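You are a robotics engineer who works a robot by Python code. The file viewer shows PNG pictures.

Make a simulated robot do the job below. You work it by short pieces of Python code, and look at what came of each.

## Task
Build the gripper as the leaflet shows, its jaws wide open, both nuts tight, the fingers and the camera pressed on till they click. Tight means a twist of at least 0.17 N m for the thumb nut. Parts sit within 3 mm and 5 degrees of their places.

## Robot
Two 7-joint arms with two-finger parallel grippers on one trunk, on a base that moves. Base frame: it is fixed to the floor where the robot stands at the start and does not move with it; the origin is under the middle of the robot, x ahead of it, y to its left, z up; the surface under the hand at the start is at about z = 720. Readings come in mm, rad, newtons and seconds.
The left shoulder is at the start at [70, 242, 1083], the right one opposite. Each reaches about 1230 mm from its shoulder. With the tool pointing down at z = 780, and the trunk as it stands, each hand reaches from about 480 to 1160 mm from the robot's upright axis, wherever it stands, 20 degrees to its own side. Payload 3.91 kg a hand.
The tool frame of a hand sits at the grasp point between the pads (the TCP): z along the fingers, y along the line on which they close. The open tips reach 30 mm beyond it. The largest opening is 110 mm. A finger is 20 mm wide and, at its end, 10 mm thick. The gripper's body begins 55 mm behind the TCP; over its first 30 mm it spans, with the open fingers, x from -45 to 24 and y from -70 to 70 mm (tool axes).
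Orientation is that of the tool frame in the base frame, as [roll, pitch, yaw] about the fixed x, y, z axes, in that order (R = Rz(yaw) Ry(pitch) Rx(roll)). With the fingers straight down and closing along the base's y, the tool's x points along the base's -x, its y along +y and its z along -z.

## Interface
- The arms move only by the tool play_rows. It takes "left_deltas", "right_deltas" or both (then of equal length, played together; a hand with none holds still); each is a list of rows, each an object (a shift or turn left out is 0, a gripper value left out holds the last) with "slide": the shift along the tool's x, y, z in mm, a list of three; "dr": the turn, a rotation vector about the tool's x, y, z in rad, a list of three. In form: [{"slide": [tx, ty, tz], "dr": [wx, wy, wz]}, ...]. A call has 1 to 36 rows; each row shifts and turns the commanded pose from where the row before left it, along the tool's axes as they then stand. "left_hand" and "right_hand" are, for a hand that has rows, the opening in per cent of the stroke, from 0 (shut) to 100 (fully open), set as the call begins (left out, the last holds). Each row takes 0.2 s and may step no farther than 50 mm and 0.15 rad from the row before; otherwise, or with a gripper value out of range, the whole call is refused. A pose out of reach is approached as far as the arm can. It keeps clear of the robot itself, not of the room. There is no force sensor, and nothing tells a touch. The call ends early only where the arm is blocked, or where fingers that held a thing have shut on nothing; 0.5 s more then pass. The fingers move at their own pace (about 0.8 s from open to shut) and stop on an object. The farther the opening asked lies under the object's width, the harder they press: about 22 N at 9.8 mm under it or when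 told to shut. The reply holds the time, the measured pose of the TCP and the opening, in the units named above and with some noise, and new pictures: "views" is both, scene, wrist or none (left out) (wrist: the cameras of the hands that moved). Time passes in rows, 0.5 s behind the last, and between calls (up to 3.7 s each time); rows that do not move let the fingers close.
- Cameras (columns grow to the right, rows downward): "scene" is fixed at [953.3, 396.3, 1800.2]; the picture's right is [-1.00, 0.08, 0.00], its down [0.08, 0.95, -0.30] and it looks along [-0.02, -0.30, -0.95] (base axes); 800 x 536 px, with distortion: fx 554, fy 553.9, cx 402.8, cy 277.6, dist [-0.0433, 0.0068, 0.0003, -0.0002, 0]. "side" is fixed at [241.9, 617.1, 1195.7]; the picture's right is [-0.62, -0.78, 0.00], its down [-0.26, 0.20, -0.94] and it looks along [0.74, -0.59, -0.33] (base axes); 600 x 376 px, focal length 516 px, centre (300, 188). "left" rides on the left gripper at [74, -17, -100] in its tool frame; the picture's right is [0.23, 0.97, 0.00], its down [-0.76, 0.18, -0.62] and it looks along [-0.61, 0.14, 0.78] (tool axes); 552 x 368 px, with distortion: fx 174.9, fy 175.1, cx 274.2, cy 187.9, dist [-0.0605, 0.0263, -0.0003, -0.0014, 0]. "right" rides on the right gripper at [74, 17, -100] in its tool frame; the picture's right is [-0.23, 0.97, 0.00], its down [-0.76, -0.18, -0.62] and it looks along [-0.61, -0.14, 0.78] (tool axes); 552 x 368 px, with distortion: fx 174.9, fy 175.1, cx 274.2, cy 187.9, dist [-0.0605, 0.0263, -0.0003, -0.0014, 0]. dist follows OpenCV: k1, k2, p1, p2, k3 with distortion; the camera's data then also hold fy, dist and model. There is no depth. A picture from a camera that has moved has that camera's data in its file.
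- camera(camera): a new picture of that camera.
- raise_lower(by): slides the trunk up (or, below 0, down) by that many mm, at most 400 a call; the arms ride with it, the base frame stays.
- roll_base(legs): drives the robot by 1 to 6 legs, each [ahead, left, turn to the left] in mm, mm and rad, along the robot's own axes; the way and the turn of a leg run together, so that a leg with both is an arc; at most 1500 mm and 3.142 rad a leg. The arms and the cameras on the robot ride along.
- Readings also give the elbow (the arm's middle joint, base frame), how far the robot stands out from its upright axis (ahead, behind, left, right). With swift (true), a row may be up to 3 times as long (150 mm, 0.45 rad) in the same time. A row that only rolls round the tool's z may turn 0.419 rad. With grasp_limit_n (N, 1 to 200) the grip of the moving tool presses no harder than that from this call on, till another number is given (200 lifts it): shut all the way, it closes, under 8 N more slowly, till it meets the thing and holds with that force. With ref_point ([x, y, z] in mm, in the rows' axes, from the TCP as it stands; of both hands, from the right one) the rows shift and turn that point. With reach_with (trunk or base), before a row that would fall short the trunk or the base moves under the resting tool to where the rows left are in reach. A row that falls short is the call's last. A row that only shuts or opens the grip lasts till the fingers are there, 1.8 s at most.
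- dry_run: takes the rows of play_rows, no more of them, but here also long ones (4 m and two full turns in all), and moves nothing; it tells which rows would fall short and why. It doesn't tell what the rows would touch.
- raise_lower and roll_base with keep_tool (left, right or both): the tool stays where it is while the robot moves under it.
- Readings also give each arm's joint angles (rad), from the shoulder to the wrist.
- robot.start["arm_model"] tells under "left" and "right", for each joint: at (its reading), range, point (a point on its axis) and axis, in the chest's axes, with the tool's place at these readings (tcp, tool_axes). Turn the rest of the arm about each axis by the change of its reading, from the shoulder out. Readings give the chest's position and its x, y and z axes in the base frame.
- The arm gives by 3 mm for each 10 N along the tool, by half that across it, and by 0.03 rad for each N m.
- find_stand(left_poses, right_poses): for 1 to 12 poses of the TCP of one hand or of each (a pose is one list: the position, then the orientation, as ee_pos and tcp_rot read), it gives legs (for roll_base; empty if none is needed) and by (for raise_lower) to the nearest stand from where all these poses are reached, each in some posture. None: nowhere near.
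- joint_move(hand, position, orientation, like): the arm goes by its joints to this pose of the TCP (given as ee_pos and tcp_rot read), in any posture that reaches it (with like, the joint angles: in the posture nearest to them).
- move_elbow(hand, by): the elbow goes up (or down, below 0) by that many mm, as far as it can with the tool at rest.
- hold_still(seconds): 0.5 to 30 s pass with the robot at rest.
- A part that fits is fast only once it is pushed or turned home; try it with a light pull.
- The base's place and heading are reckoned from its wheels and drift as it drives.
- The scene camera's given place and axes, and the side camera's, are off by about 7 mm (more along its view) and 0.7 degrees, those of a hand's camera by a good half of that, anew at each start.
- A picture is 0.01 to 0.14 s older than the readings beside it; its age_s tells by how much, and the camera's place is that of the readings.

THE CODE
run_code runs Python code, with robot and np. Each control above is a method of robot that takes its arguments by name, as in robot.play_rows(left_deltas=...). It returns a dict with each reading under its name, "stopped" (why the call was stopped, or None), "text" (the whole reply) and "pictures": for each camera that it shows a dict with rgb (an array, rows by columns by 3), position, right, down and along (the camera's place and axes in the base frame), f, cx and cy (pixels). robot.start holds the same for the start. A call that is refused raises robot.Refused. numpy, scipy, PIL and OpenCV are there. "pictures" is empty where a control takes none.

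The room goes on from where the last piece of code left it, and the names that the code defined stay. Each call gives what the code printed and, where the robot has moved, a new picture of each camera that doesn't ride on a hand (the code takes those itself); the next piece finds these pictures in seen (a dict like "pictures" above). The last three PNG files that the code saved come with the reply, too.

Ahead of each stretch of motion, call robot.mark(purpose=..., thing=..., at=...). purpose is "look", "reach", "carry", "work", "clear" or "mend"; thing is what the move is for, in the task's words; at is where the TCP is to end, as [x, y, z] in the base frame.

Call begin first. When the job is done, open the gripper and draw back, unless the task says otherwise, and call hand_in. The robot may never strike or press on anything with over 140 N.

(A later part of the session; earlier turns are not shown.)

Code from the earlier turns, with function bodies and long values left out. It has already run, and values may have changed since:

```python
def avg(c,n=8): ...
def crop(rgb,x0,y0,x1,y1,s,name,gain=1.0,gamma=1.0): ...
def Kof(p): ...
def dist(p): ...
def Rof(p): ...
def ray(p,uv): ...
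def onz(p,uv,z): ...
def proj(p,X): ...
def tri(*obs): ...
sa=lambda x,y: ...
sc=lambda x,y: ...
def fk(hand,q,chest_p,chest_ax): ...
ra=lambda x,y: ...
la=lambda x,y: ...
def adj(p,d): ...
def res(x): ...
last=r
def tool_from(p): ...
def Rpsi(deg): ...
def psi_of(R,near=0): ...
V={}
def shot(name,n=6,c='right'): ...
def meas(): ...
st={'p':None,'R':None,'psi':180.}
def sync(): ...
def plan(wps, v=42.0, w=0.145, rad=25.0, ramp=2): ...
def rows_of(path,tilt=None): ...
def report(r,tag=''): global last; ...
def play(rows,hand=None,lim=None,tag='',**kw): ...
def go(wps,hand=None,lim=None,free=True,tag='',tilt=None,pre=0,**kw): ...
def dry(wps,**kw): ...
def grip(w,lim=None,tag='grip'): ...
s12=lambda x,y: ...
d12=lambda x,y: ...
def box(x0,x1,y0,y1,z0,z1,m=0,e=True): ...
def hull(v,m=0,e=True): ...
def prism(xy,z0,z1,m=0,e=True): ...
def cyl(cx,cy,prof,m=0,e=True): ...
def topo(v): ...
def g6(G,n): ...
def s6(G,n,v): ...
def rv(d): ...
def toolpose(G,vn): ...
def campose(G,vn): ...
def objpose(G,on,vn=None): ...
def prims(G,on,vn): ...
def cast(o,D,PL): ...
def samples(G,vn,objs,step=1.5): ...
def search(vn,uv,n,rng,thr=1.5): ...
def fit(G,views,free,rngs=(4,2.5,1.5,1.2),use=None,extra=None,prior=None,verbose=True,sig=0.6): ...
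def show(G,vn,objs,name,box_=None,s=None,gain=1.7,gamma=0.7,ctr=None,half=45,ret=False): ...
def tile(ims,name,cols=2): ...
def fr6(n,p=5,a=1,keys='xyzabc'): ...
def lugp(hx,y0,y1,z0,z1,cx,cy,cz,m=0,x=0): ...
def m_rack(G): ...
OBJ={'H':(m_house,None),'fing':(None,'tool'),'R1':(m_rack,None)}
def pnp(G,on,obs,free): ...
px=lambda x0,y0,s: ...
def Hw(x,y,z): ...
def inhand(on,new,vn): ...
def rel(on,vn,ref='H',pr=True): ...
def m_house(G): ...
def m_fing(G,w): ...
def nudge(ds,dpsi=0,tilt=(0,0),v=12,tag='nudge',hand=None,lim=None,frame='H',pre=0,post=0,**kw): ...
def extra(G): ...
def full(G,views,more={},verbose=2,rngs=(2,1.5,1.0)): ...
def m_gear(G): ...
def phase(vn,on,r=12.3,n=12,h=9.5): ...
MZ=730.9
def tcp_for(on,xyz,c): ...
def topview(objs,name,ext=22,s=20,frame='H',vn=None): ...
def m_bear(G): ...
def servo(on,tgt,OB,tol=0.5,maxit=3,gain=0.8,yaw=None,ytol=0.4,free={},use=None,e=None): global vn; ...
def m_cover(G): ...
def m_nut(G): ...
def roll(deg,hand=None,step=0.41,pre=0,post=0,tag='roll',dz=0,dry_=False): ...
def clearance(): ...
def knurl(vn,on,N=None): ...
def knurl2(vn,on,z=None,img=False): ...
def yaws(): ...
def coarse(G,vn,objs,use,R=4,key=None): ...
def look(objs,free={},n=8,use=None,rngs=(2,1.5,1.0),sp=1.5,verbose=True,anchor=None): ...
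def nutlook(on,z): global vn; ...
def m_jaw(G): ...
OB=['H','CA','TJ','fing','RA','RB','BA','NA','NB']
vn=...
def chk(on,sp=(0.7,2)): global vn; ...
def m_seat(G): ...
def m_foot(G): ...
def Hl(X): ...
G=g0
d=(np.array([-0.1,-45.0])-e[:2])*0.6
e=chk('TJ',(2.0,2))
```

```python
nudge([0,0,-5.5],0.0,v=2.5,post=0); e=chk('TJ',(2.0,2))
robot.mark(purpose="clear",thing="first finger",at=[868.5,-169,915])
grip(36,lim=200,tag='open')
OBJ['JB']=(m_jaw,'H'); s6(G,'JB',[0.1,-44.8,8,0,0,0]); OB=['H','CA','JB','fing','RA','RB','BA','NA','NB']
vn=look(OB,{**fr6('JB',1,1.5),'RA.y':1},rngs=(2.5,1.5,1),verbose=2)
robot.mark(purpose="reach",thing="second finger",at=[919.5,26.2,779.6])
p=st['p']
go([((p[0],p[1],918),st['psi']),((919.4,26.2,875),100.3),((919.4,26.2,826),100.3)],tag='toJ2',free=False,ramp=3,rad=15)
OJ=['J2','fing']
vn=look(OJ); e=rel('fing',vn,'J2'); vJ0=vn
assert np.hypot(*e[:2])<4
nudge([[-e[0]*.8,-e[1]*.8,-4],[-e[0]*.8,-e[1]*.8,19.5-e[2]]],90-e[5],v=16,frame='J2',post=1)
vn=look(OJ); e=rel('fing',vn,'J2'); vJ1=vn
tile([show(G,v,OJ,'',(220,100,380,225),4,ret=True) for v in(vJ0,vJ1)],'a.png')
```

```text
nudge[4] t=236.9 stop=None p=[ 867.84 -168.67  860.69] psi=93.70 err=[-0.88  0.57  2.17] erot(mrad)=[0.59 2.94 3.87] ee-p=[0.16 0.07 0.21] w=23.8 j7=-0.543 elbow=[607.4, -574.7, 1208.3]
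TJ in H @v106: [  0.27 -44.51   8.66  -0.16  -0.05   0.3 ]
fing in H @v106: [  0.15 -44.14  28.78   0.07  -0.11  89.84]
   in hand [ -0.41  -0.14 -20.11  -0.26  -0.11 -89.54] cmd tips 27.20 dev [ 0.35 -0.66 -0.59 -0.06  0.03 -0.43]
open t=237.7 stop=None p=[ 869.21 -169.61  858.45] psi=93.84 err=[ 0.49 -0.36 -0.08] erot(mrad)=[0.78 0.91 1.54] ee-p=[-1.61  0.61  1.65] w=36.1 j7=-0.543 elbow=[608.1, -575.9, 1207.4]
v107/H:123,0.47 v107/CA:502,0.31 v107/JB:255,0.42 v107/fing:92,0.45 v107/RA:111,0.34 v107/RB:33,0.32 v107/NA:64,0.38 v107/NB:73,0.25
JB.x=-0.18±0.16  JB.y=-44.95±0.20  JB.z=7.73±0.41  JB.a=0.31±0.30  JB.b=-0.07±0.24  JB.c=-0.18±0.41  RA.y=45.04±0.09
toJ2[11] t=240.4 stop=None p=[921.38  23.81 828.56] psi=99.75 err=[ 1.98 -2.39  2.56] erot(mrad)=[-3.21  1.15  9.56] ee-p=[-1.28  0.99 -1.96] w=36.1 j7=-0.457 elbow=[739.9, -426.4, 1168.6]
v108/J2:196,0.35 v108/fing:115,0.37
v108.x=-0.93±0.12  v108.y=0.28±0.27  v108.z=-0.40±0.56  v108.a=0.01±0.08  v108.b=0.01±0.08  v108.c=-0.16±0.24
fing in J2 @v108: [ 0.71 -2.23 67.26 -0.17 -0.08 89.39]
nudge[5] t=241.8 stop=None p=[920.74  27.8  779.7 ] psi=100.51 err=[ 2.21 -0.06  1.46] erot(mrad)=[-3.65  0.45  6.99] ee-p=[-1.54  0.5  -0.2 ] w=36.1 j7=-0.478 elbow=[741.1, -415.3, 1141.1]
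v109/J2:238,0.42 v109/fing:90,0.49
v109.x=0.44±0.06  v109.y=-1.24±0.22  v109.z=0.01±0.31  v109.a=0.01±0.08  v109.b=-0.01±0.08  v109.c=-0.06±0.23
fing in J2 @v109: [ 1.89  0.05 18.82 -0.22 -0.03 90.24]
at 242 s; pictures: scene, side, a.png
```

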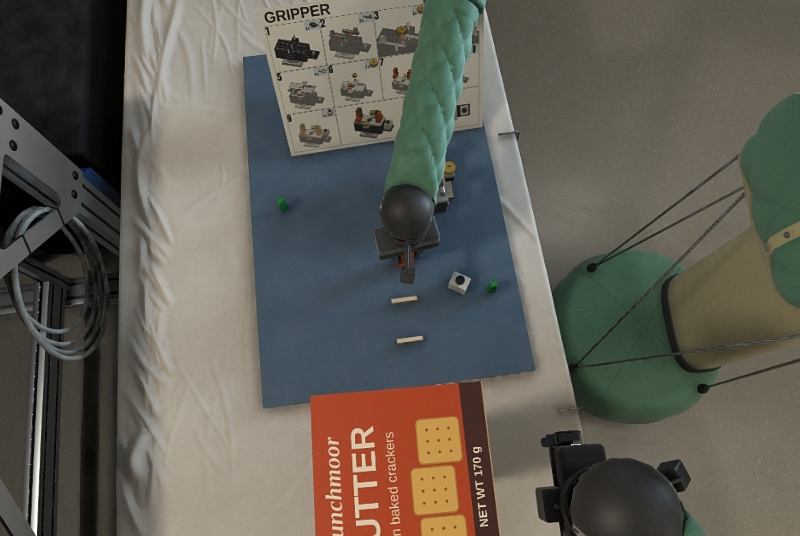

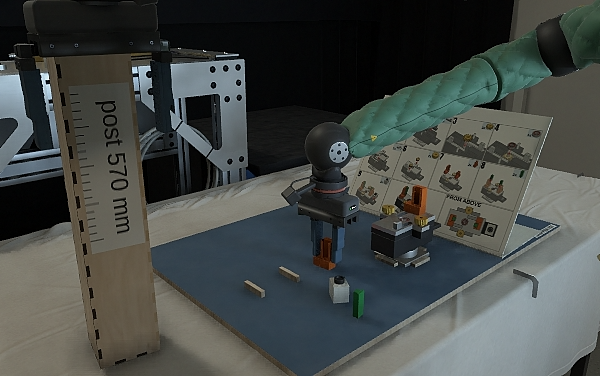

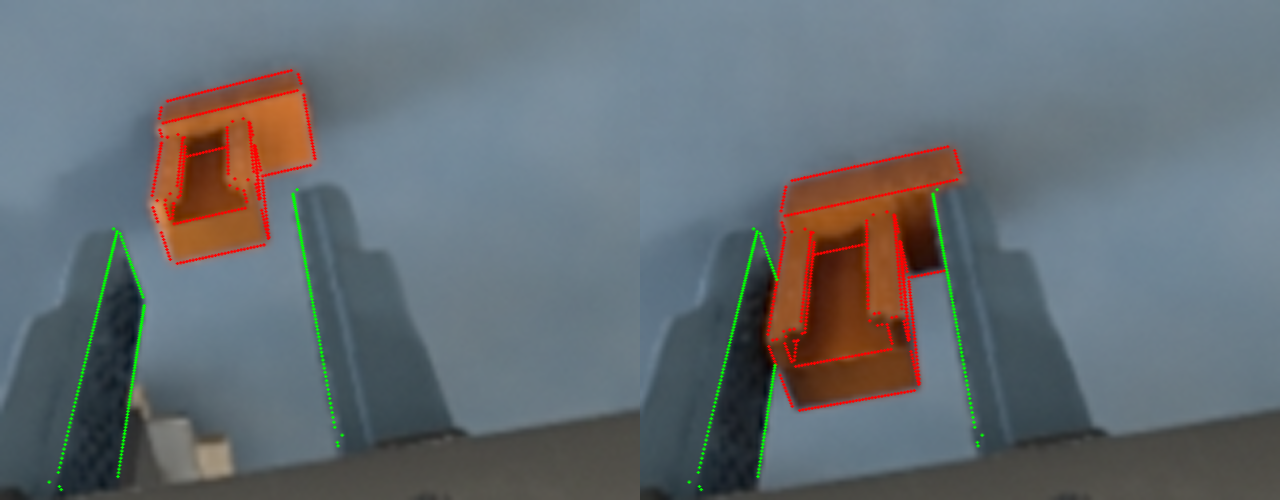

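```python
G['H.c']+=0.45; G['H.x']+=0.2; G['H.y']+=0.5
inhand('J2','TJ',vn); G['TJ.y']=-0.1; G['TJ.c']=-89.8; G['TJ.a']=G['TJ.b']=0
nudge([-1.2,0,0],0,frame='J2',hand=0,post=2,tag='grip'); assert 21<last['right_gripper_width']<25.5
tg,ps_=tcp_for('TJ',(0.1,45,26.5),-180); ps_+=0.2; print(tg,ps_)
robot.mark(purpose="carry",thing="second finger",at=[float(x) for x in tg-[0,0,12]])
p=st['p']
go([((p[0],p[1],850),st['psi']-8),((tg[0]+8,tg[1]+15,892),ps_+8),((tg[0],tg[1],888),ps_),(tg,ps_)],tag='over',free=False,ramp=3,rad=20); print(clearance())
OB=['H','CA','TJ','fing','RA','RB','BA','NA','NB','JB']
vn=look(OB,{**fr6('TJ',0.7,1),**fr6('RA',0.5,0.3,'xy'),**fr6('JB',.7,1)},rngs=(2.5,1.5,1)); rel('TJ',vn)
show(G,vn,OB,'b.png',(170,0,390,225),5,gain=1.5)
```

```text
TJ [ -0.05   1.96 -18.81  -0.03   0.22 -90.24]
grip[1] t=242.5 stop=None p=[919.92  26.83 779.47] psi=100.59 err=[ 2.58 -0.81  1.23] erot(mrad)=[-5.45  0.46  5.61] ee-p=[-0.92 -1.03  0.43] w=23.5 j7=-0.478 elbow=[740.0, -418.4, 1139.0]
[862.71 -79.88 876.63] -86.11390681703281
over[27] t=248.4 stop=None p=[862.74 -78.9  878.55] psi=-86.57 err=[0.04 0.98 1.92] erot(mrad)=[4.04 0.25 7.89] ee-p=[-0.54 -1.8  -0.75] w=23.5 j7=2.702 elbow=[638.6, -526.6, 1125.2]
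123.66296990773131
v110/H:35,0.72 v110/CA:441,0.33 v110/TJ:178,0.31 v110/fing:88,0.42 v110/RA:11,0.55 v110/RB:12,0.13 v110/NA:76,0.31 v110/NB:73,0.35 v110/JB:295,0.36
v110.x=-0.20±0.10  v110.y=-2.54±0.10  v110.z=-0.91±0.18  v110.a=-0.01±0.08  v110.b=-0.00±0.08  v110.c=0.03±0.05  TJ.x=-0.28±0.17  TJ.y=0.13±0.15  TJ.z=-19.51±0.38  TJ.a=0.08±0.29  TJ.b=0.18±0.24  TJ.c=-90.13±0.40  RA.x=-19.36±0.36  RA.y=44.95±0.28  JB.x=-0.35±0.10  JB.y=-44.33±0.09  JB.z=8.34±0.32  JB.a=0.13±0.12  JB.b=0.01±0.13  JB.c=-0.23±0.19
TJ in H @v110: [  0.27  43.66  26.81   0.1    0.41 179.45]
b.png v110 origin 170 0 scale 5
at 248 s; pictures: scene, side, b.png
```

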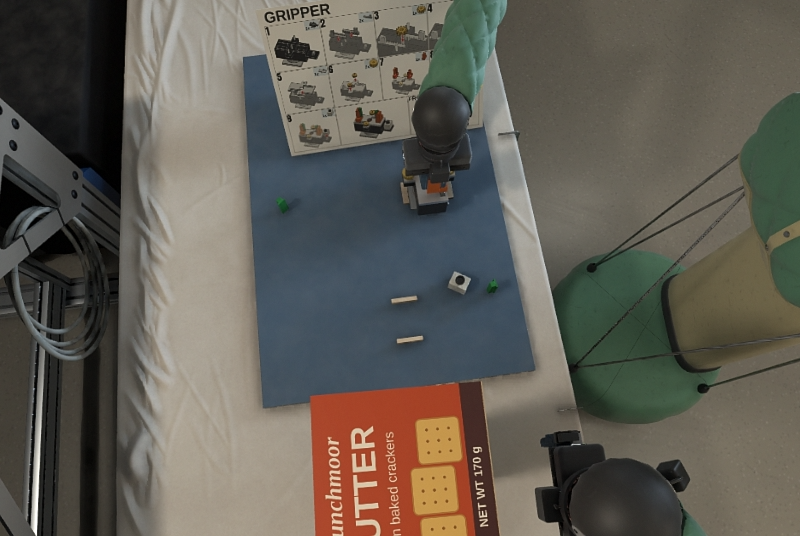

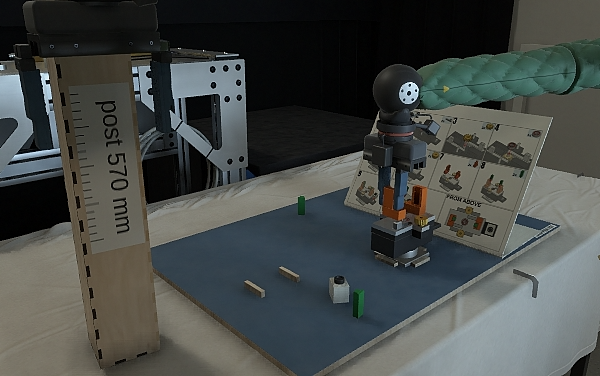

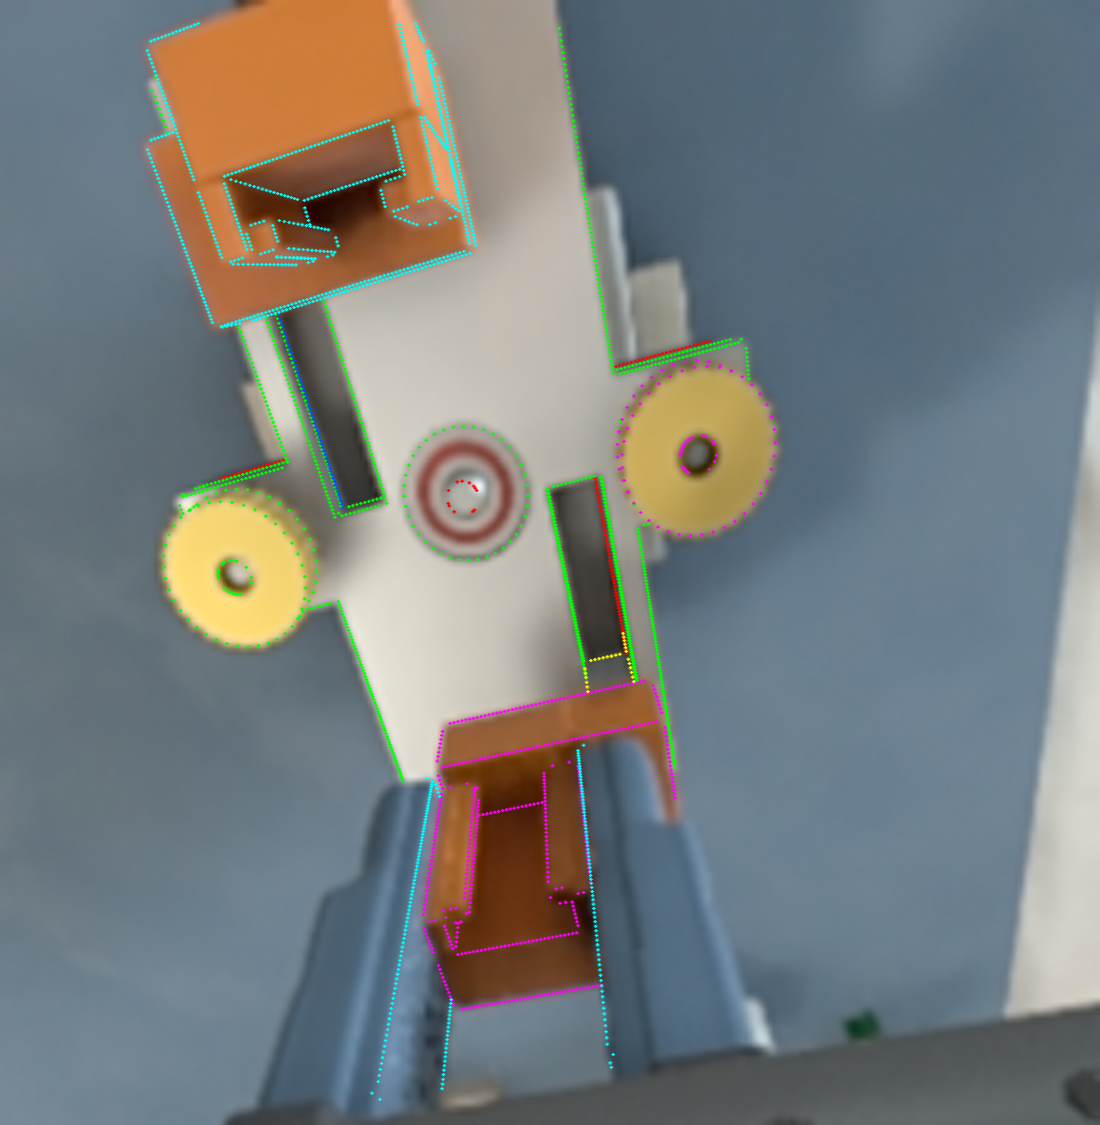

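```python
T_=np.array([-0.15,44.7])
e,ok=servo('TJ',(*T_,23.0),OB,0.7,maxit=2,use=['H','CA','NA','NB','JB'],gain=0.8,yaw=180,ytol=0.6)
assert np.linalg.norm(e[:2]-T_)<1.1
d=(T_-e[:2])*0.6
nudge([[*d,-0.5],[*d,14-e[2]]],0.0,v=1.9,post=0); e=chk('TJ')
assert e[2]<16.5
robot.mark(purpose="work",thing="second finger (press it on till it clicks)",at=[float(x) for x in Hw(0,44.7,57.4)])
nudge([0,0,18.0-(st['p'][2]-30-G['H.z'])],0.0,v=2.4,post=2); e=chk('TJ')
```

```text
nudge[3] t=249.5 stop=None p=[861.01 -77.67 874.64] psi=-85.89 err=[-1.3   1.41  1.06] erot(mrad)=[2.44 1.35 3.79] ee-p=[ 0.69 -0.43  0.36] w=23.5 j7=2.695 elbow=[637.8, -528.5, 1122.1]
TJ in H @v111: [  0.26  45.59  23.02   0.15   0.38 179.97]
nudge[1] t=250.2 stop=None p=[861.64 -77.46 875.42] psi=-85.95 err=[-0.39  2.35  1.85] erot(mrad)=[4.89 2.32 5.3 ] ee-p=[-0.04 -1.24 -0.52] w=23.5 j7=2.695 elbow=[637.8, -528.5, 1122.1]
TJ in H @v112: [  -0.31   45.39   23.99    0.19    0.46 -179.99]
nudge[7] t=251.9 stop=None p=[861.31 -79.45 864.21] psi=-85.99 err=[-0.85  0.76  0.62] erot(mrad)=[3.18 2.03 5.92] ee-p=[-0.21 -0.55  0.59] w=23.5 j7=2.688 elbow=[635.7, -528.7, 1111.7]
TJ in H @v113: [  0.25  43.97  12.8    0.33   0.27 179.74]
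fing in H @v113: [  0.08  43.68  32.53   0.22  -0.12 -89.88]
   in hand [ -0.33   0.09 -19.73   0.21   0.05 -90.38] cmd tips 32.26 dev [ 1.24 -1.64 -0.35  0.   -0.04 -0.01]
nudge[7] t=253.8 stop=None p=[862.19 -79.18 859.17] psi=-86.02 err=[0.03 1.04 9.85] erot(mrad)=[ 1.86 -1.87  6.43] ee-p=[-1.29  0.08 -0.17] w=23.5 j7=2.681 elbow=[634.9, -523.8, 1112.3]
TJ in H @v114: [  0.13  44.32   7.27   0.39  -0.09 179.62]
fing in H @v114: [  0.15  43.99  27.12   0.14   0.12 -89.9 ]
   in hand [ -0.29  -0.06 -19.85   0.51  -0.23 -90.48] cmd tips 18.00 dev [ 0.46 -1.72 -0.73  0.02 -0.03  0.  ]
at 254 s; pictures: scene, side
```

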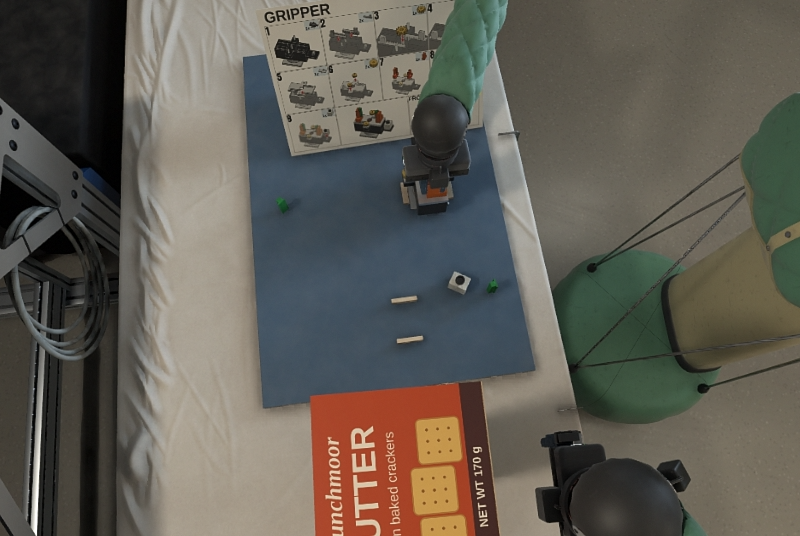

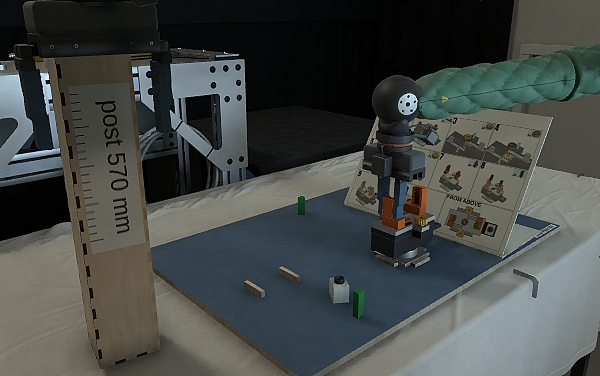

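```python
nudge([0,0,8.0],0.0,v=4,post=0)
nudge([0,0,6.3],0.0,v=1.2,pre=3,post=1,lim=1.5,hand=0); e=chk('TJ',(2.5,2))
crop(V['v28']['f32'],315,45,400,105,10,'a.png',1.7,0.7)
tile([show(G,v,[],'',ctr=np.array([758.5,100.4,755]),half=22,s=12,ret=True) for v in('s0','d0','v0')]+[show(G,v,[],'',ctr=np.array([758.5,100.4,755]),half=66,s=4,ret=True) for v in('v16','v17','v92')],'b.png',3)
```

```text
nudge[4] t=254.7 stop=None p=[861.79 -79.24 859.24] psi=-86.03 err=[-0.38  0.98  1.91] erot(mrad)=[ 2.58 -1.24  6.67] ee-p=[-1.19  0.14 -0.24] w=23.5 j7=2.686 elbow=[634.9, -523.8, 1112.3]
nudge[7] t=257.0 stop=None p=[862.35 -80.39 862.84] psi=-85.98 err=[ 0.19 -0.18 -0.78] erot(mrad)=[2.66 1.4  5.79] ee-p=[-0.65 -0.31 -0.14] w=23.6 j7=2.684 elbow=[633.3, -528.0, 1114.7]
TJ in H @v115: [  0.09  42.66   9.38   0.37   0.3  179.73]
fing in H @v115: [  0.03  42.75  31.21   0.18  -0.05 -89.89]
   in hand [  0.06  -0.01 -21.82   0.32   0.12 -90.37] cmd tips 32.30 dev [ 0.24 -1.68 -0.31  0.03 -0.03 -0.02]
at 257 s; pictures: scene, side, a.png, b.png
```

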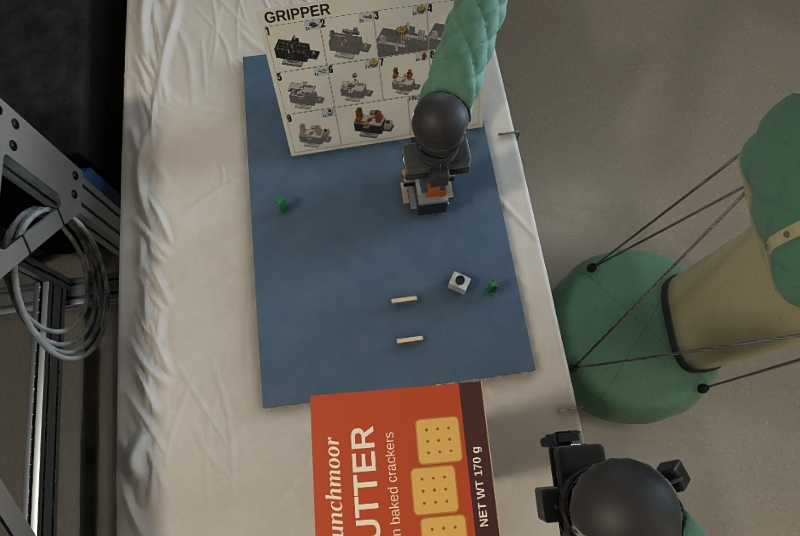

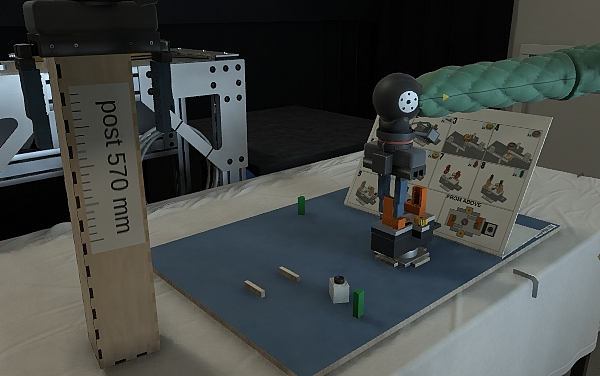

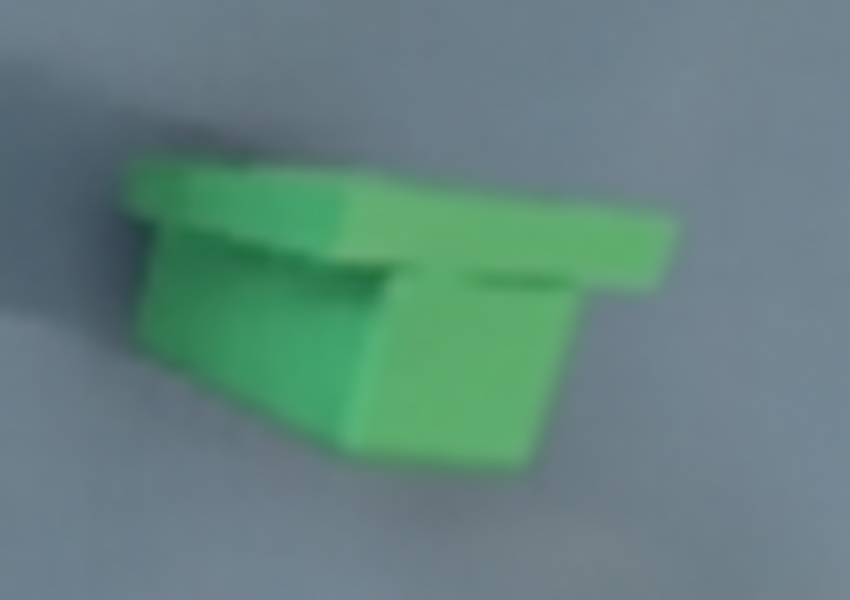

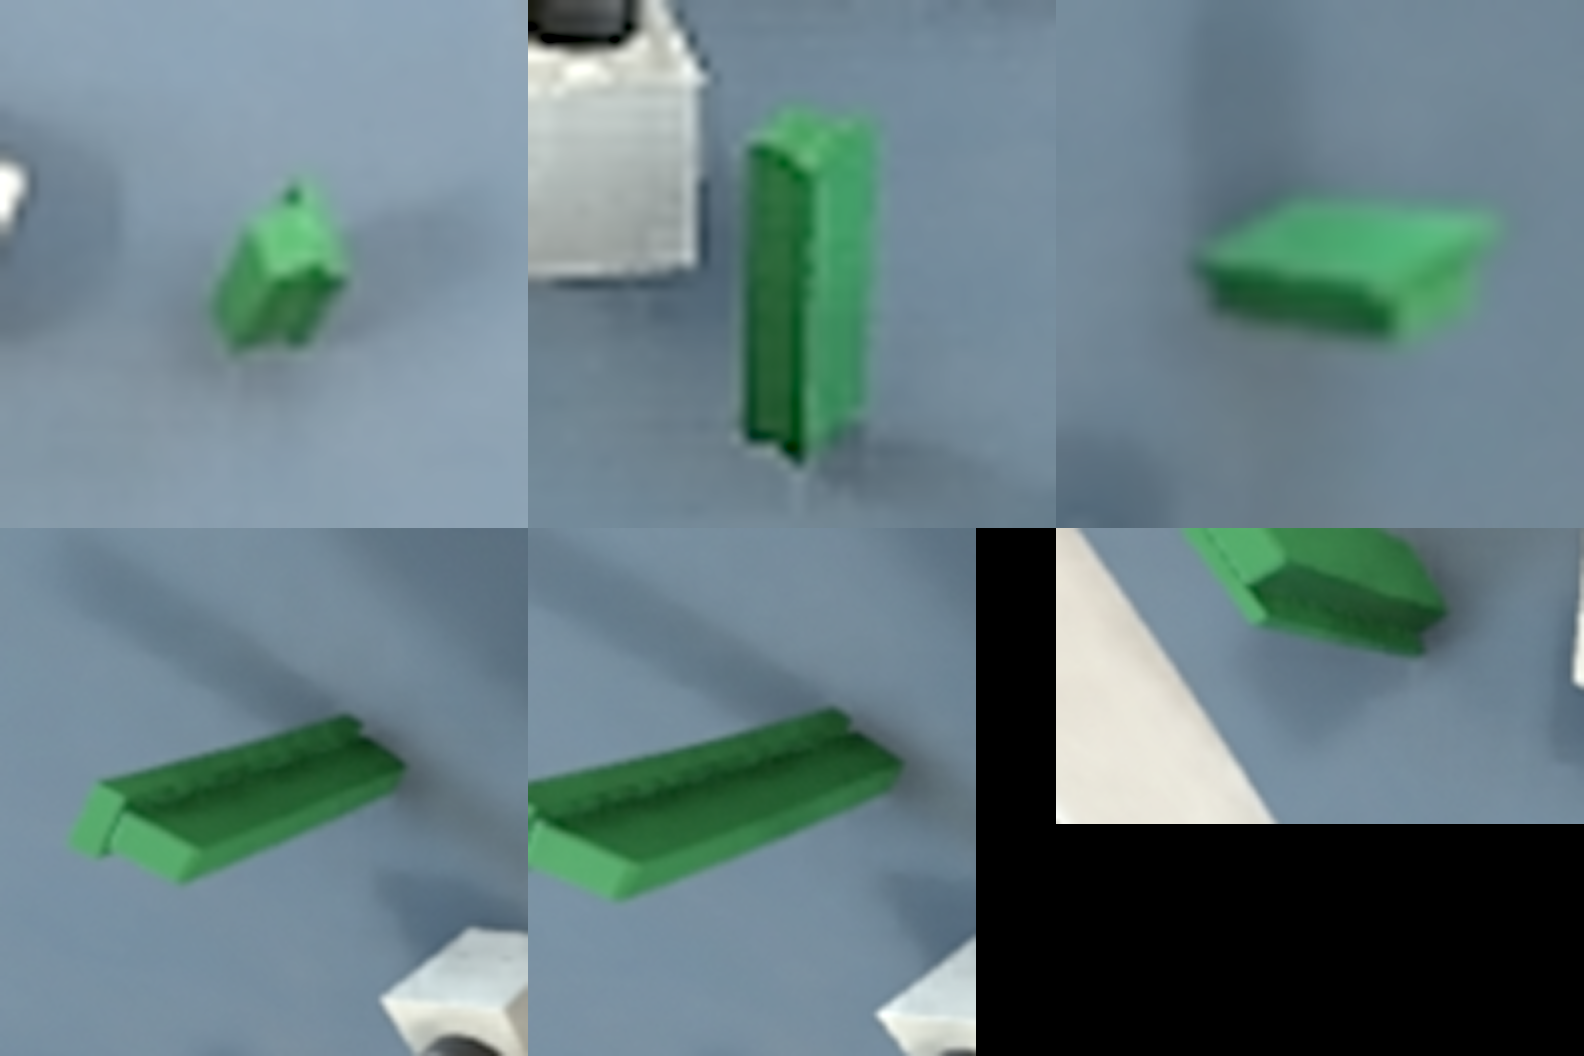

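```python
nudge([0,2.2,-5.3],0.0,v=2.2,post=1); e=chk('TJ',(2.0,2))
def m_pad(G):
    g=lambda k:G['p.'+k]; return [box(-g('W'),g('W'),0,g('t'),0,g('h')),box(-g('w'),g('w'),g('t'),g('d'),0,g('h'))]
G.update({'p.'+k:v for k,v in dict(W=8.3,t=3.2,w=5,d=12.5,h=45.5).items()})
OBJ['P1']=(m_pad,None); OBJ['P2']=(m_pad,None)
s6(G,'P2',[1160,-101,MZ,0,0,-140]); a=px(315,45,10)
pnp(G,'P2',[('v28',(8.3,0,45.5),a(355,172)),('v28',(-8.3,0,45.5),a(685,215)),('v28',(5,12.5,45.5),a(350,458)),('v28',(-5,12.5,45.5),a(533,470))],fr6('P2',10,40,'xyc'))
s6(G,'P1',[753,101,MZ,0,0,-70]); coarse(G,'v16',['P1'],['P1'],6,'P1')
PV={'s0':['P1','P2'],'d0':['P1','P2'],'v28':['P2'],'v29':['P2'],'v16':['P1'],'v17':['P1'],'v92':['P1'],'v0':['P1']}
fv={}
for v in PV:
    if v[0]=='v': fv.update(fr6(v,1.0,.07))
PD={'p.'+k:1 for k in 'W t w d h'.split()}
fit(G,PV,{**fr6('P1',3,10,'xyc'),**fr6('P2',3,5,'xyc'),**fv},rngs=(4,2.5),verbose=2)
fit(G,PV,{**fr6('P1',3,10,'xyc'),**fr6('P2',3,5,'xyc'),**PD,**fv},rngs=(2.5,1.5,1),verbose=2)
tile([show(G,v,[o_],'',ctr=objpose(G,o_)[0]+[0,0,25],half=h_,s=s_,ret=True) for v,o_,h_,s_ in(('v28','P2',40,6),('v16','P1',60,4),('v92','P1',60,4),('s0','P1',15,16),('d0','P1',20,12),('s0','P2',15,16))],'b.png',3)
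```

```text
nudge[4] t=258.4 stop=None p=[861.62 -76.65 859.56] psi=-85.92 err=[-0.4   1.37  1.23] erot(mrad)=[0.07 1.97 4.78] ee-p=[-0.32 -1.25  0.14] w=23.6 j7=2.69 elbow=[638.0, -526.6, 1115.5]
TJ in H @v116: [   0.1    44.85    7.37    0.39   -0.06 -179.85]
fing in H @v116: [  0.16  45.9   27.77   0.05  -0.05 -89.91]
   in hand [  1.04  -0.08 -20.4    0.35  -0.1  -89.94] cmd tips 27.00 dev [ 0.96 -2.25 -0.46  0.07 -0.04 -0.1 ]
{'P2.x': 1162.26, 'P2.y': -97.13, 'P2.c': -136.7} 1.4
s0/P1:29,0.81 s0/P2:27,0.28 d0/P1:76,0.77 d0/P2:41,0.55 v28/P2:147,0.66 v29/P2:173,0.70 v16/P1:237,0.72 v17/P1:264,0.94 v92/P1:141,0.70 v0/P1:60,0.69
P1.x=753.06±0.19  P1.y=99.46±0.21  P1.c=-75.08±0.29  P2.x=1161.17±0.27  P2.y=-100.36±0.31  P2.c=-136.97±0.20
s0/P1:29,0.38 s0/P2:29,0.21 d0/P1:70,0.22 d0/P2:41,0.24 v28/P2:142,0.30 v29/P2:160,0.27 v16/P1:211,0.28 v17/P1:261,0.27 v92/P1:119,0.26 v0/P1:49,0.28
P1.x=753.38±0.21  P1.y=99.65±0.22  P1.c=-74.01±0.34  P2.x=1161.15±0.27  P2.y=-100.75±0.29  P2.c=-136.81±0.22  p.W=8.46±0.08  p.t=3.21±0.05  p.w=5.32±0.05  p.d=11.83±0.06  p.h=45.56±0.16
at 258 s; pictures: scene, side, b.png
```

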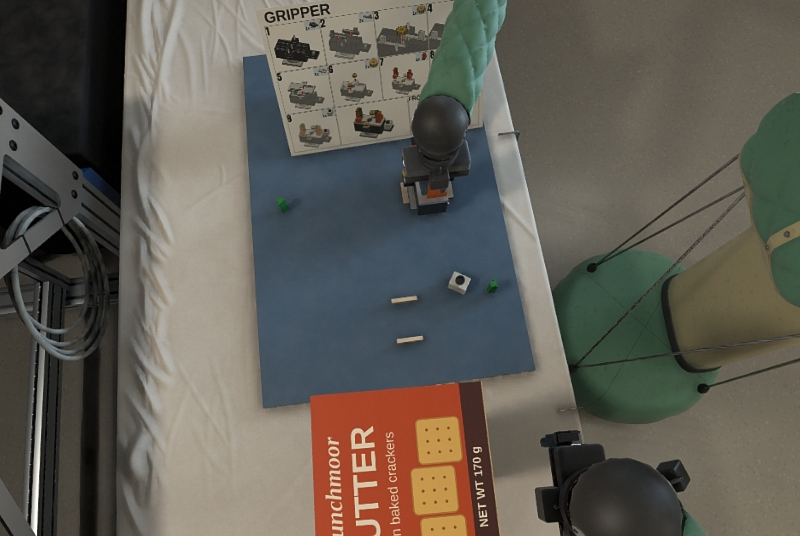

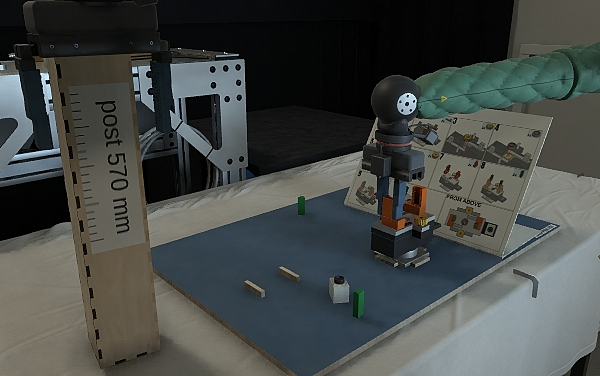

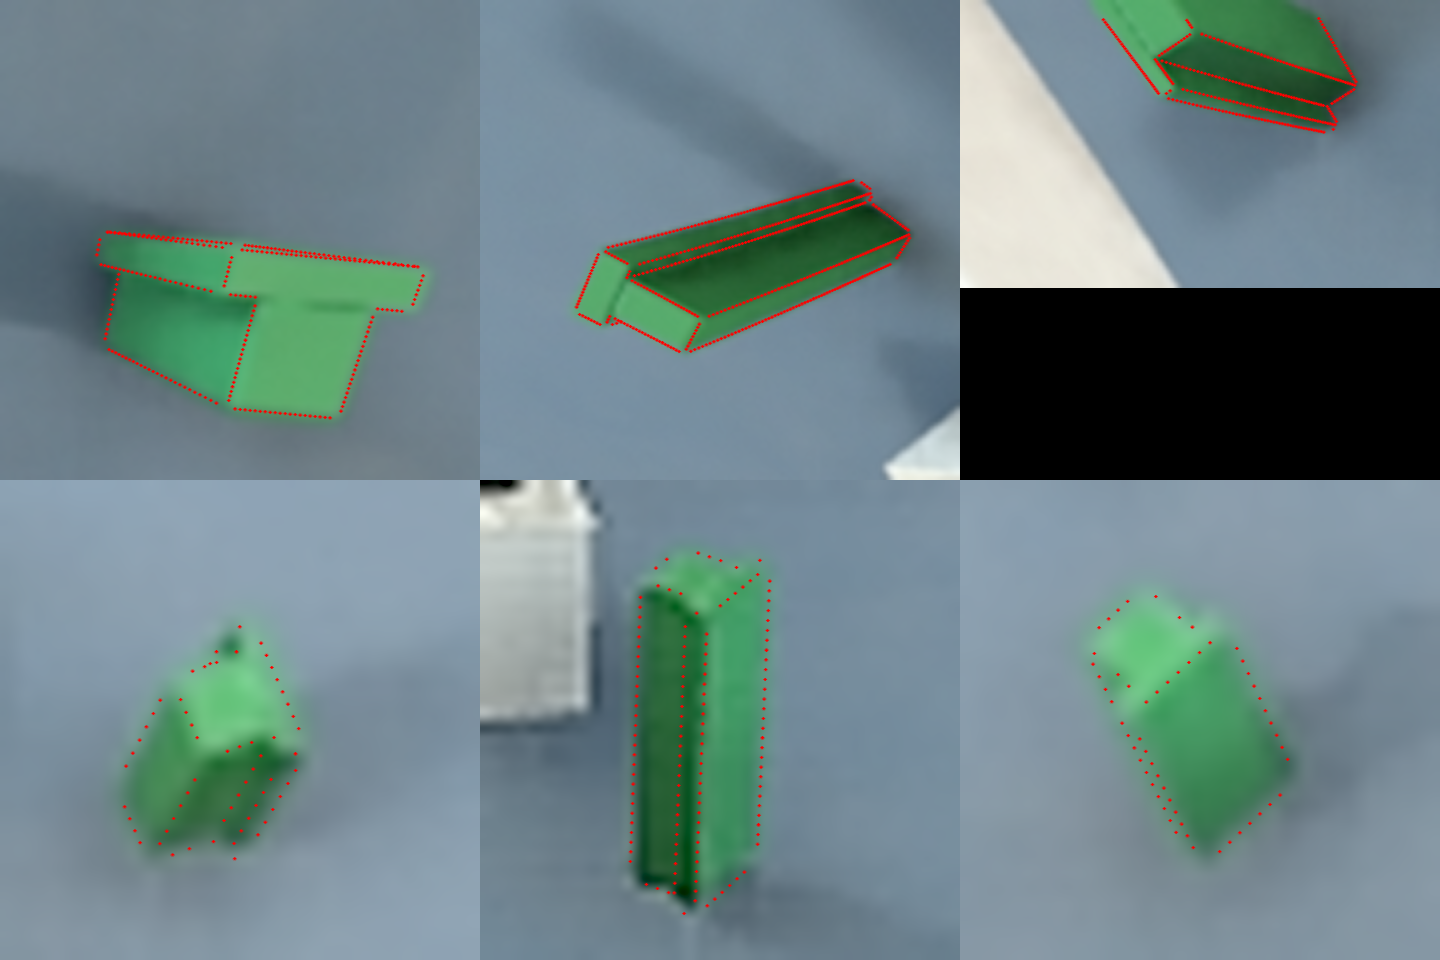

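```python
robot.mark(purpose="clear",thing="second finger",at=[862,-78,915])
grip(36,lim=200,tag='open')
OBJ['JA']=(m_jaw,'H'); s6(G,'JA',[0.1,44.8,8,0,0,180]); OB=['H','CA','JB','fing','JA','BA','NA','NB']
vn=look(OB,{**fr6('JA',1,1.5),**fr6('JB',1,1.5)},rngs=(2.5,1.5,1),verbose=2)
def Ow(on,x,y,z):
    p,R=objpose(G,on); return p+R@np.array([x,y,z],float)
tg=Ow('P2',0,1.6,45.6+9+30)
robot.mark(purpose="reach",thing="first pad",at=[float(x) for x in tg-[0,0,20]])
p=st['p']
go([((p[0],p[1],920),st['psi']),((tg[0],tg[1],880),-46.5),(tg,-46.5)],tag='toP2',free=False,ramp=3,rad=15)
OP=['P2','fing']
vn=look(OP); e=rel('fing',vn,'P2'); vP0=vn
assert np.hypot(e[0],e[1]-1.6)<5
nudge([[-e[0]*.8,(1.6-e[1])*.8,-4],[-e[0]*.8,(1.6-e[1])*.8,34.5-e[2]]],90-e[5],v=10,frame='P2',post=2,hand=26)
vn=look(OP); e=rel('fing',vn,'P2'); vP1=vn
tile([show(G,v,OP,'',(235,110,325,215),6,ret=True) for v in(vP0,vP1)],'a.png')
```

```text
open t=259.2 stop=None p=[861.55 -76.53 858.95] psi=-85.94 err=[-0.46  1.49  0.63] erot(mrad)=[-1.83  1.57  5.12] ee-p=[-1.15 -0.47  0.25] w=36.3 j7=2.69 elbow=[637.7, -525.1, 1117.3]
v117/H:60,0.55 v117/CA:465,0.32 v117/JB:298,0.36 v117/fing:107,0.40 v117/JA:237,0.43 v117/NA:80,0.32 v117/NB:76,0.37
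JA.x=0.07±0.15  JA.y=44.48±0.20  JA.z=8.15±0.40  JA.a=0.11±0.30  JA.b=0.22±0.23  JA.c=179.35±0.38  JB.x=-0.29±0.09  JB.y=-44.48±0.07  JB.z=8.82±0.28  JB.a=-0.10±0.10  JB.b=0.02±0.11  JB.c=-0.22±0.16
toP2[13] t=262.3 stop=None p=[1163.3  -102.31  818.94] psi=-47.02 err=[ 1.05 -0.4   3.44] erot(mrad)=[ 0.32 -0.46  9.08] ee-p=[ 0.9   1.01 -0.34] w=35.5 j7=1.499 elbow=[751.1, -381.4, 1120.7]
v118/P2:90,0.35 v118/fing:126,0.30
v118.x=0.23±0.27  v118.y=-4.61±0.46  v118.z=-0.60±0.98  v118.a=-0.01±0.08  v118.b=-0.00±0.08  v118.c=-0.01±0.29
fing in P2 @v118: [ 2.48  6.12 57.44  0.01  0.01 89.78]
Traceback (most recent call last):
  File "code92", line 14, in <module>
    assert np.hypot(e[0],e[1]-1.6)<5
           ^^^^^^^^^^^^^^^^^^^^^^^^^
AssertionError
at 262 s; pictures: scene, side
```

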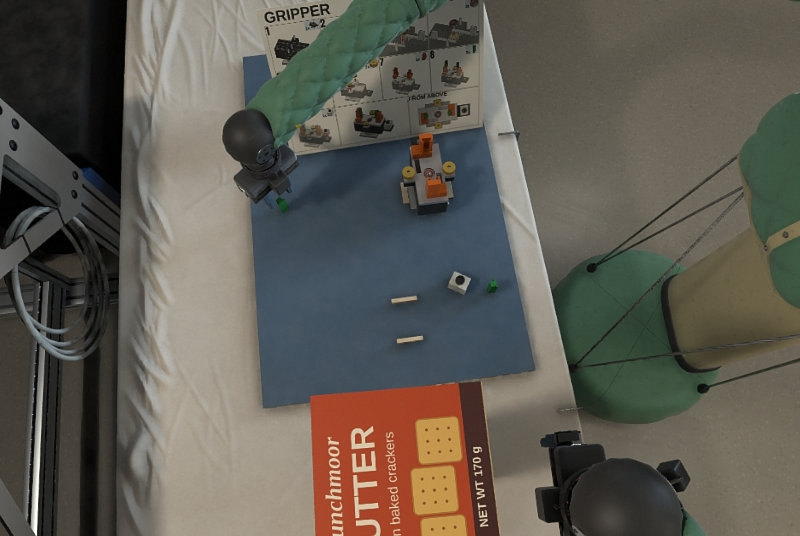

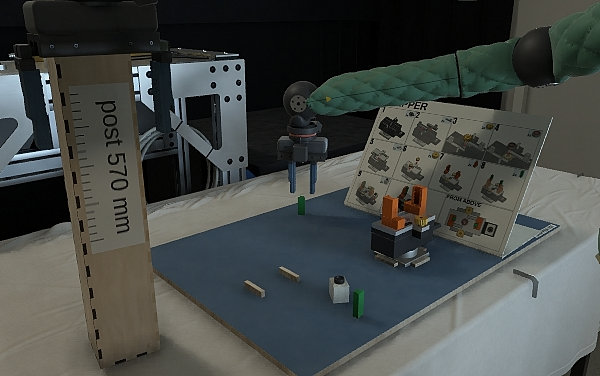

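```python
print(clearance())
tile([show(G,vn,o_,'',(235,110,325,215),8,ret=True) for o_ in(OP,[])],'a.png')
```

```text
134.7166406329599
at 262 s; pictures: a.png
```

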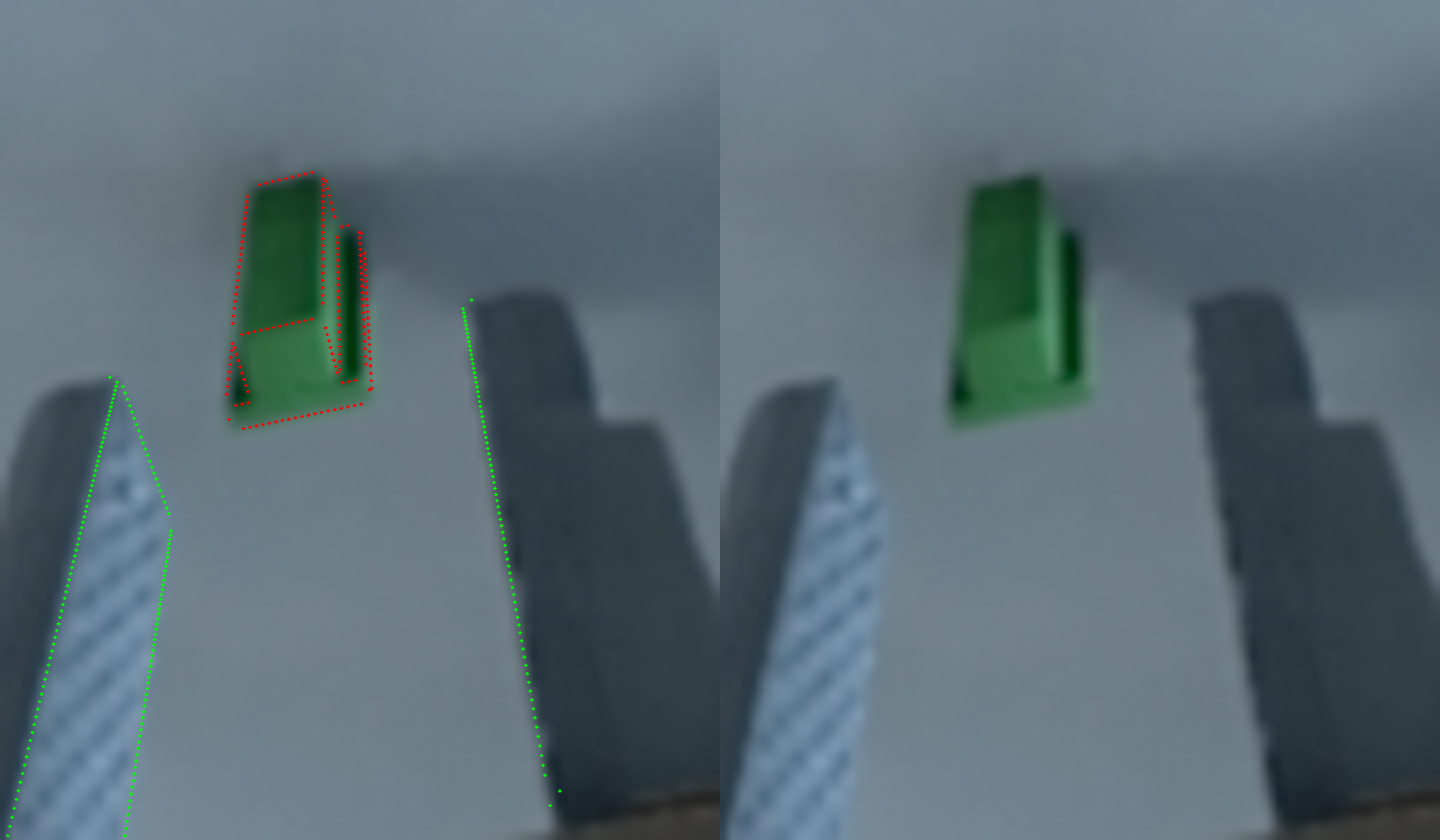

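```python
G['P2.y']+=4.6; G[vn+'.y']+=4.6
fit(G,{vn:OP},{**fr6('P2',3,1,'xyc'),**fr6(vn,.9,.07)},prior=fr6(vn,0,0),rngs=(1.5,1),verbose=2); e=rel('fing',vn,'P2')
nudge([[-e[0]*.9,(1.6-e[1])*.9,-4],[-e[0]*.9,(1.6-e[1])*.9,35.5-e[2]]],90-e[5],v=10,frame='P2',post=2,hand=27)
vn=look(OP,sp=1.0); e=rel('fing',vn,'P2'); vP1=vn
show(G,vn,OP,'b.png',(235,110,325,215),6)
```

```text
v118/P2:92,0.34 v118/fing:126,0.30
P2.x=1160.72±0.89  P2.y=-95.72±0.93  P2.c=-136.70±0.75
fing in P2 @v118: [ 2.64  6.61 58.31  0.02  0.03 89.68]
nudge[4] t=263.5 stop=None p=[1162.08  -98.3   795.46] psi=-46.57 err=[ 1.19 -1.29  2.76] erot(mrad)=[-1.77  0.18  6.88] ee-p=[-0.18 -0.3   1.64] w=27.0 j7=1.487 elbow=[751.6, -372.8, 1109.1]
v119/P2:108,0.35 v119/fing:115,0.35
v119.x=0.05±0.21  v119.y=0.86±0.34  v119.z=0.46±0.65  v119.a=0.00±0.08  v119.b=0.01±0.08  v119.c=-0.01±0.29
fing in P2 @v119: [ 0.22  2.21 35.01 -0.11 -0.   90.11]
b.png v119 origin 235 110 scale 6
at 264 s; pictures: scene, side, b.png
```

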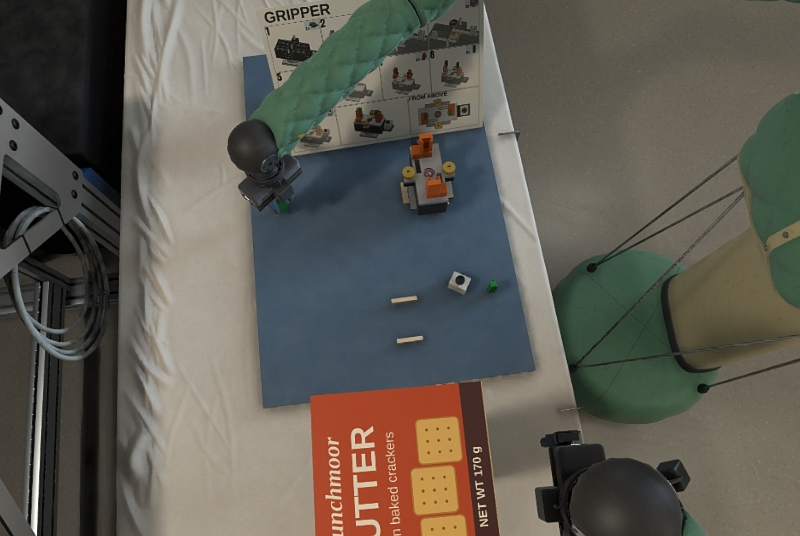

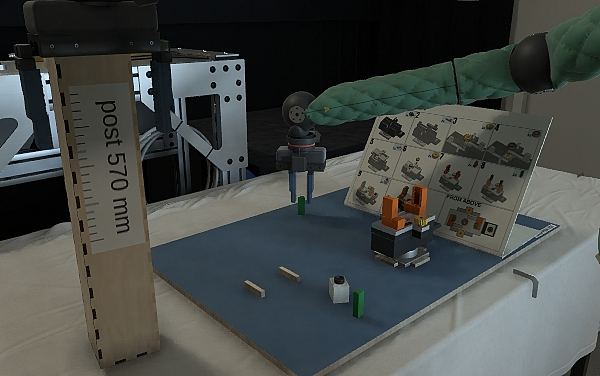

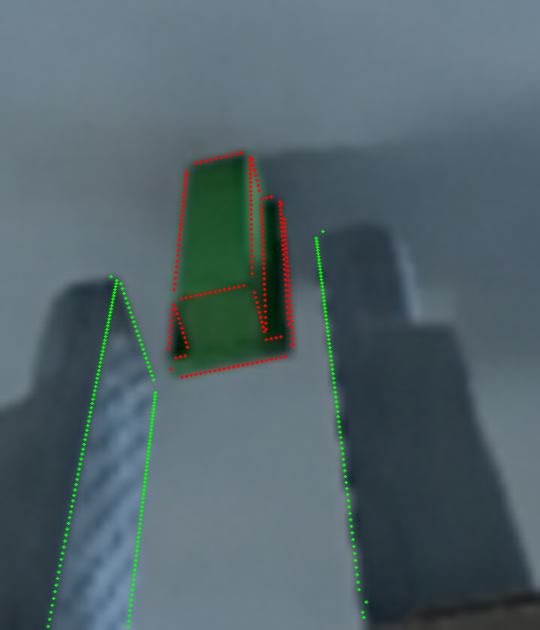

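```python
inhand('P2','TP',vn); G['TP.y']=-0.05
grip(0); assert 14.5<last['right_gripper_width']<18
vn=look(['TP','fing'],{**fr6('TP',0.7,1.0),'TP.z':.3},verbose=2); vP2=vn
tg,ps_=tcp_for('TP',(-0.1,44.2,69),-180); ps_=-85.9; print(tg,ps_)
robot.mark(purpose="carry",thing="first pad",at=[float(x) for x in tg-[0,0,38]])
p=st['p']
go([((p[0],p[1],890),st['psi']),((tg[0]+70,tg[1],958),-80),((tg[0],tg[1],956),ps_),(tg,ps_)],tag='over',free=False,ramp=3,rad=18,v=36); print(clearance())
OB=['H','CA','JB','fing','JA','TP','BA','NA','NB']
vn=look(OB,{**fr6('TP',0.4,0.6),**fr6('JA',.5,.5),**fr6('JB',.5,.5)},rngs=(2.5,1.5,1)); rel('TP',vn,'JA')
tile([show(G,vn,o_,'',(240,110,320,190),10,ret=True) for o_ in(OB,[])],'a.png')
```

```text
TP [ -2.22   0.29 -35.01  -0.     0.11 -90.11]
grip t=264.3 stop=None p=[1162.44  -98.66  795.25] psi=-46.56 err=[ 1.56 -1.65  2.56] erot(mrad)=[ 3.3  -3.98  6.68] ee-p=[-1.04 -0.54 -0.25] w=16.0 j7=1.482 elbow=[747.6, -374.0, 1108.2]
v120/TP:88,0.36 v120/fing:83,0.51
TP.x=-2.18±0.28  TP.y=0.11±0.20  TP.z=-35.04±0.29  TP.a=0.54±0.39  TP.b=0.09±0.40  TP.c=-89.87±0.80
[862.49 -82.83 935.36] -85.9
over[15] t=267.7 stop=None p=[863.7  -79.6  937.67] psi=-86.44 err=[1.21 3.24 2.31] erot(mrad)=[-4.81  1.96  9.39] ee-p=[-1.2  -0.   -0.07] w=16.0 j7=2.71 elbow=[641.7, -532.7, 1147.8]
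154.09173650964325
v121/H:49,0.71 v121/CA:374,0.30 v121/JB:221,0.32 v121/fing:105,0.39 v121/JA:128,0.45 v121/TP:72,0.39 v121/NA:64,0.33 v121/NB:73,0.35
v121.x=-0.27±0.18  v121.y=-2.10±0.18  v121.z=-1.48±0.24  v121.a=-0.01±0.07  v121.b=-0.00±0.08  v121.c=0.02±0.06  TP.x=-2.09±0.26  TP.y=0.16±0.16  TP.z=-35.10±0.36  TP.a=0.79±0.33  TP.b=-0.11±0.38  TP.c=-89.79±0.55  JA.x=-0.26±0.23  JA.y=44.39±0.21  JA.z=8.16±0.47  JA.a=0.20±0.35  JA.b=0.63±0.34  JA.c=179.78±0.39  JB.x=-0.55±0.13  JB.y=-44.39±0.10  JB.z=8.70±0.42  JB.a=-0.20±0.15  JB.b=0.20±0.17  JB.c=-0.15±0.25
TP in JA @v121: [-1.6  -0.43 61.6   0.71 -1.02  0.12]
at 268 s; pictures: scene, side, a.png
```

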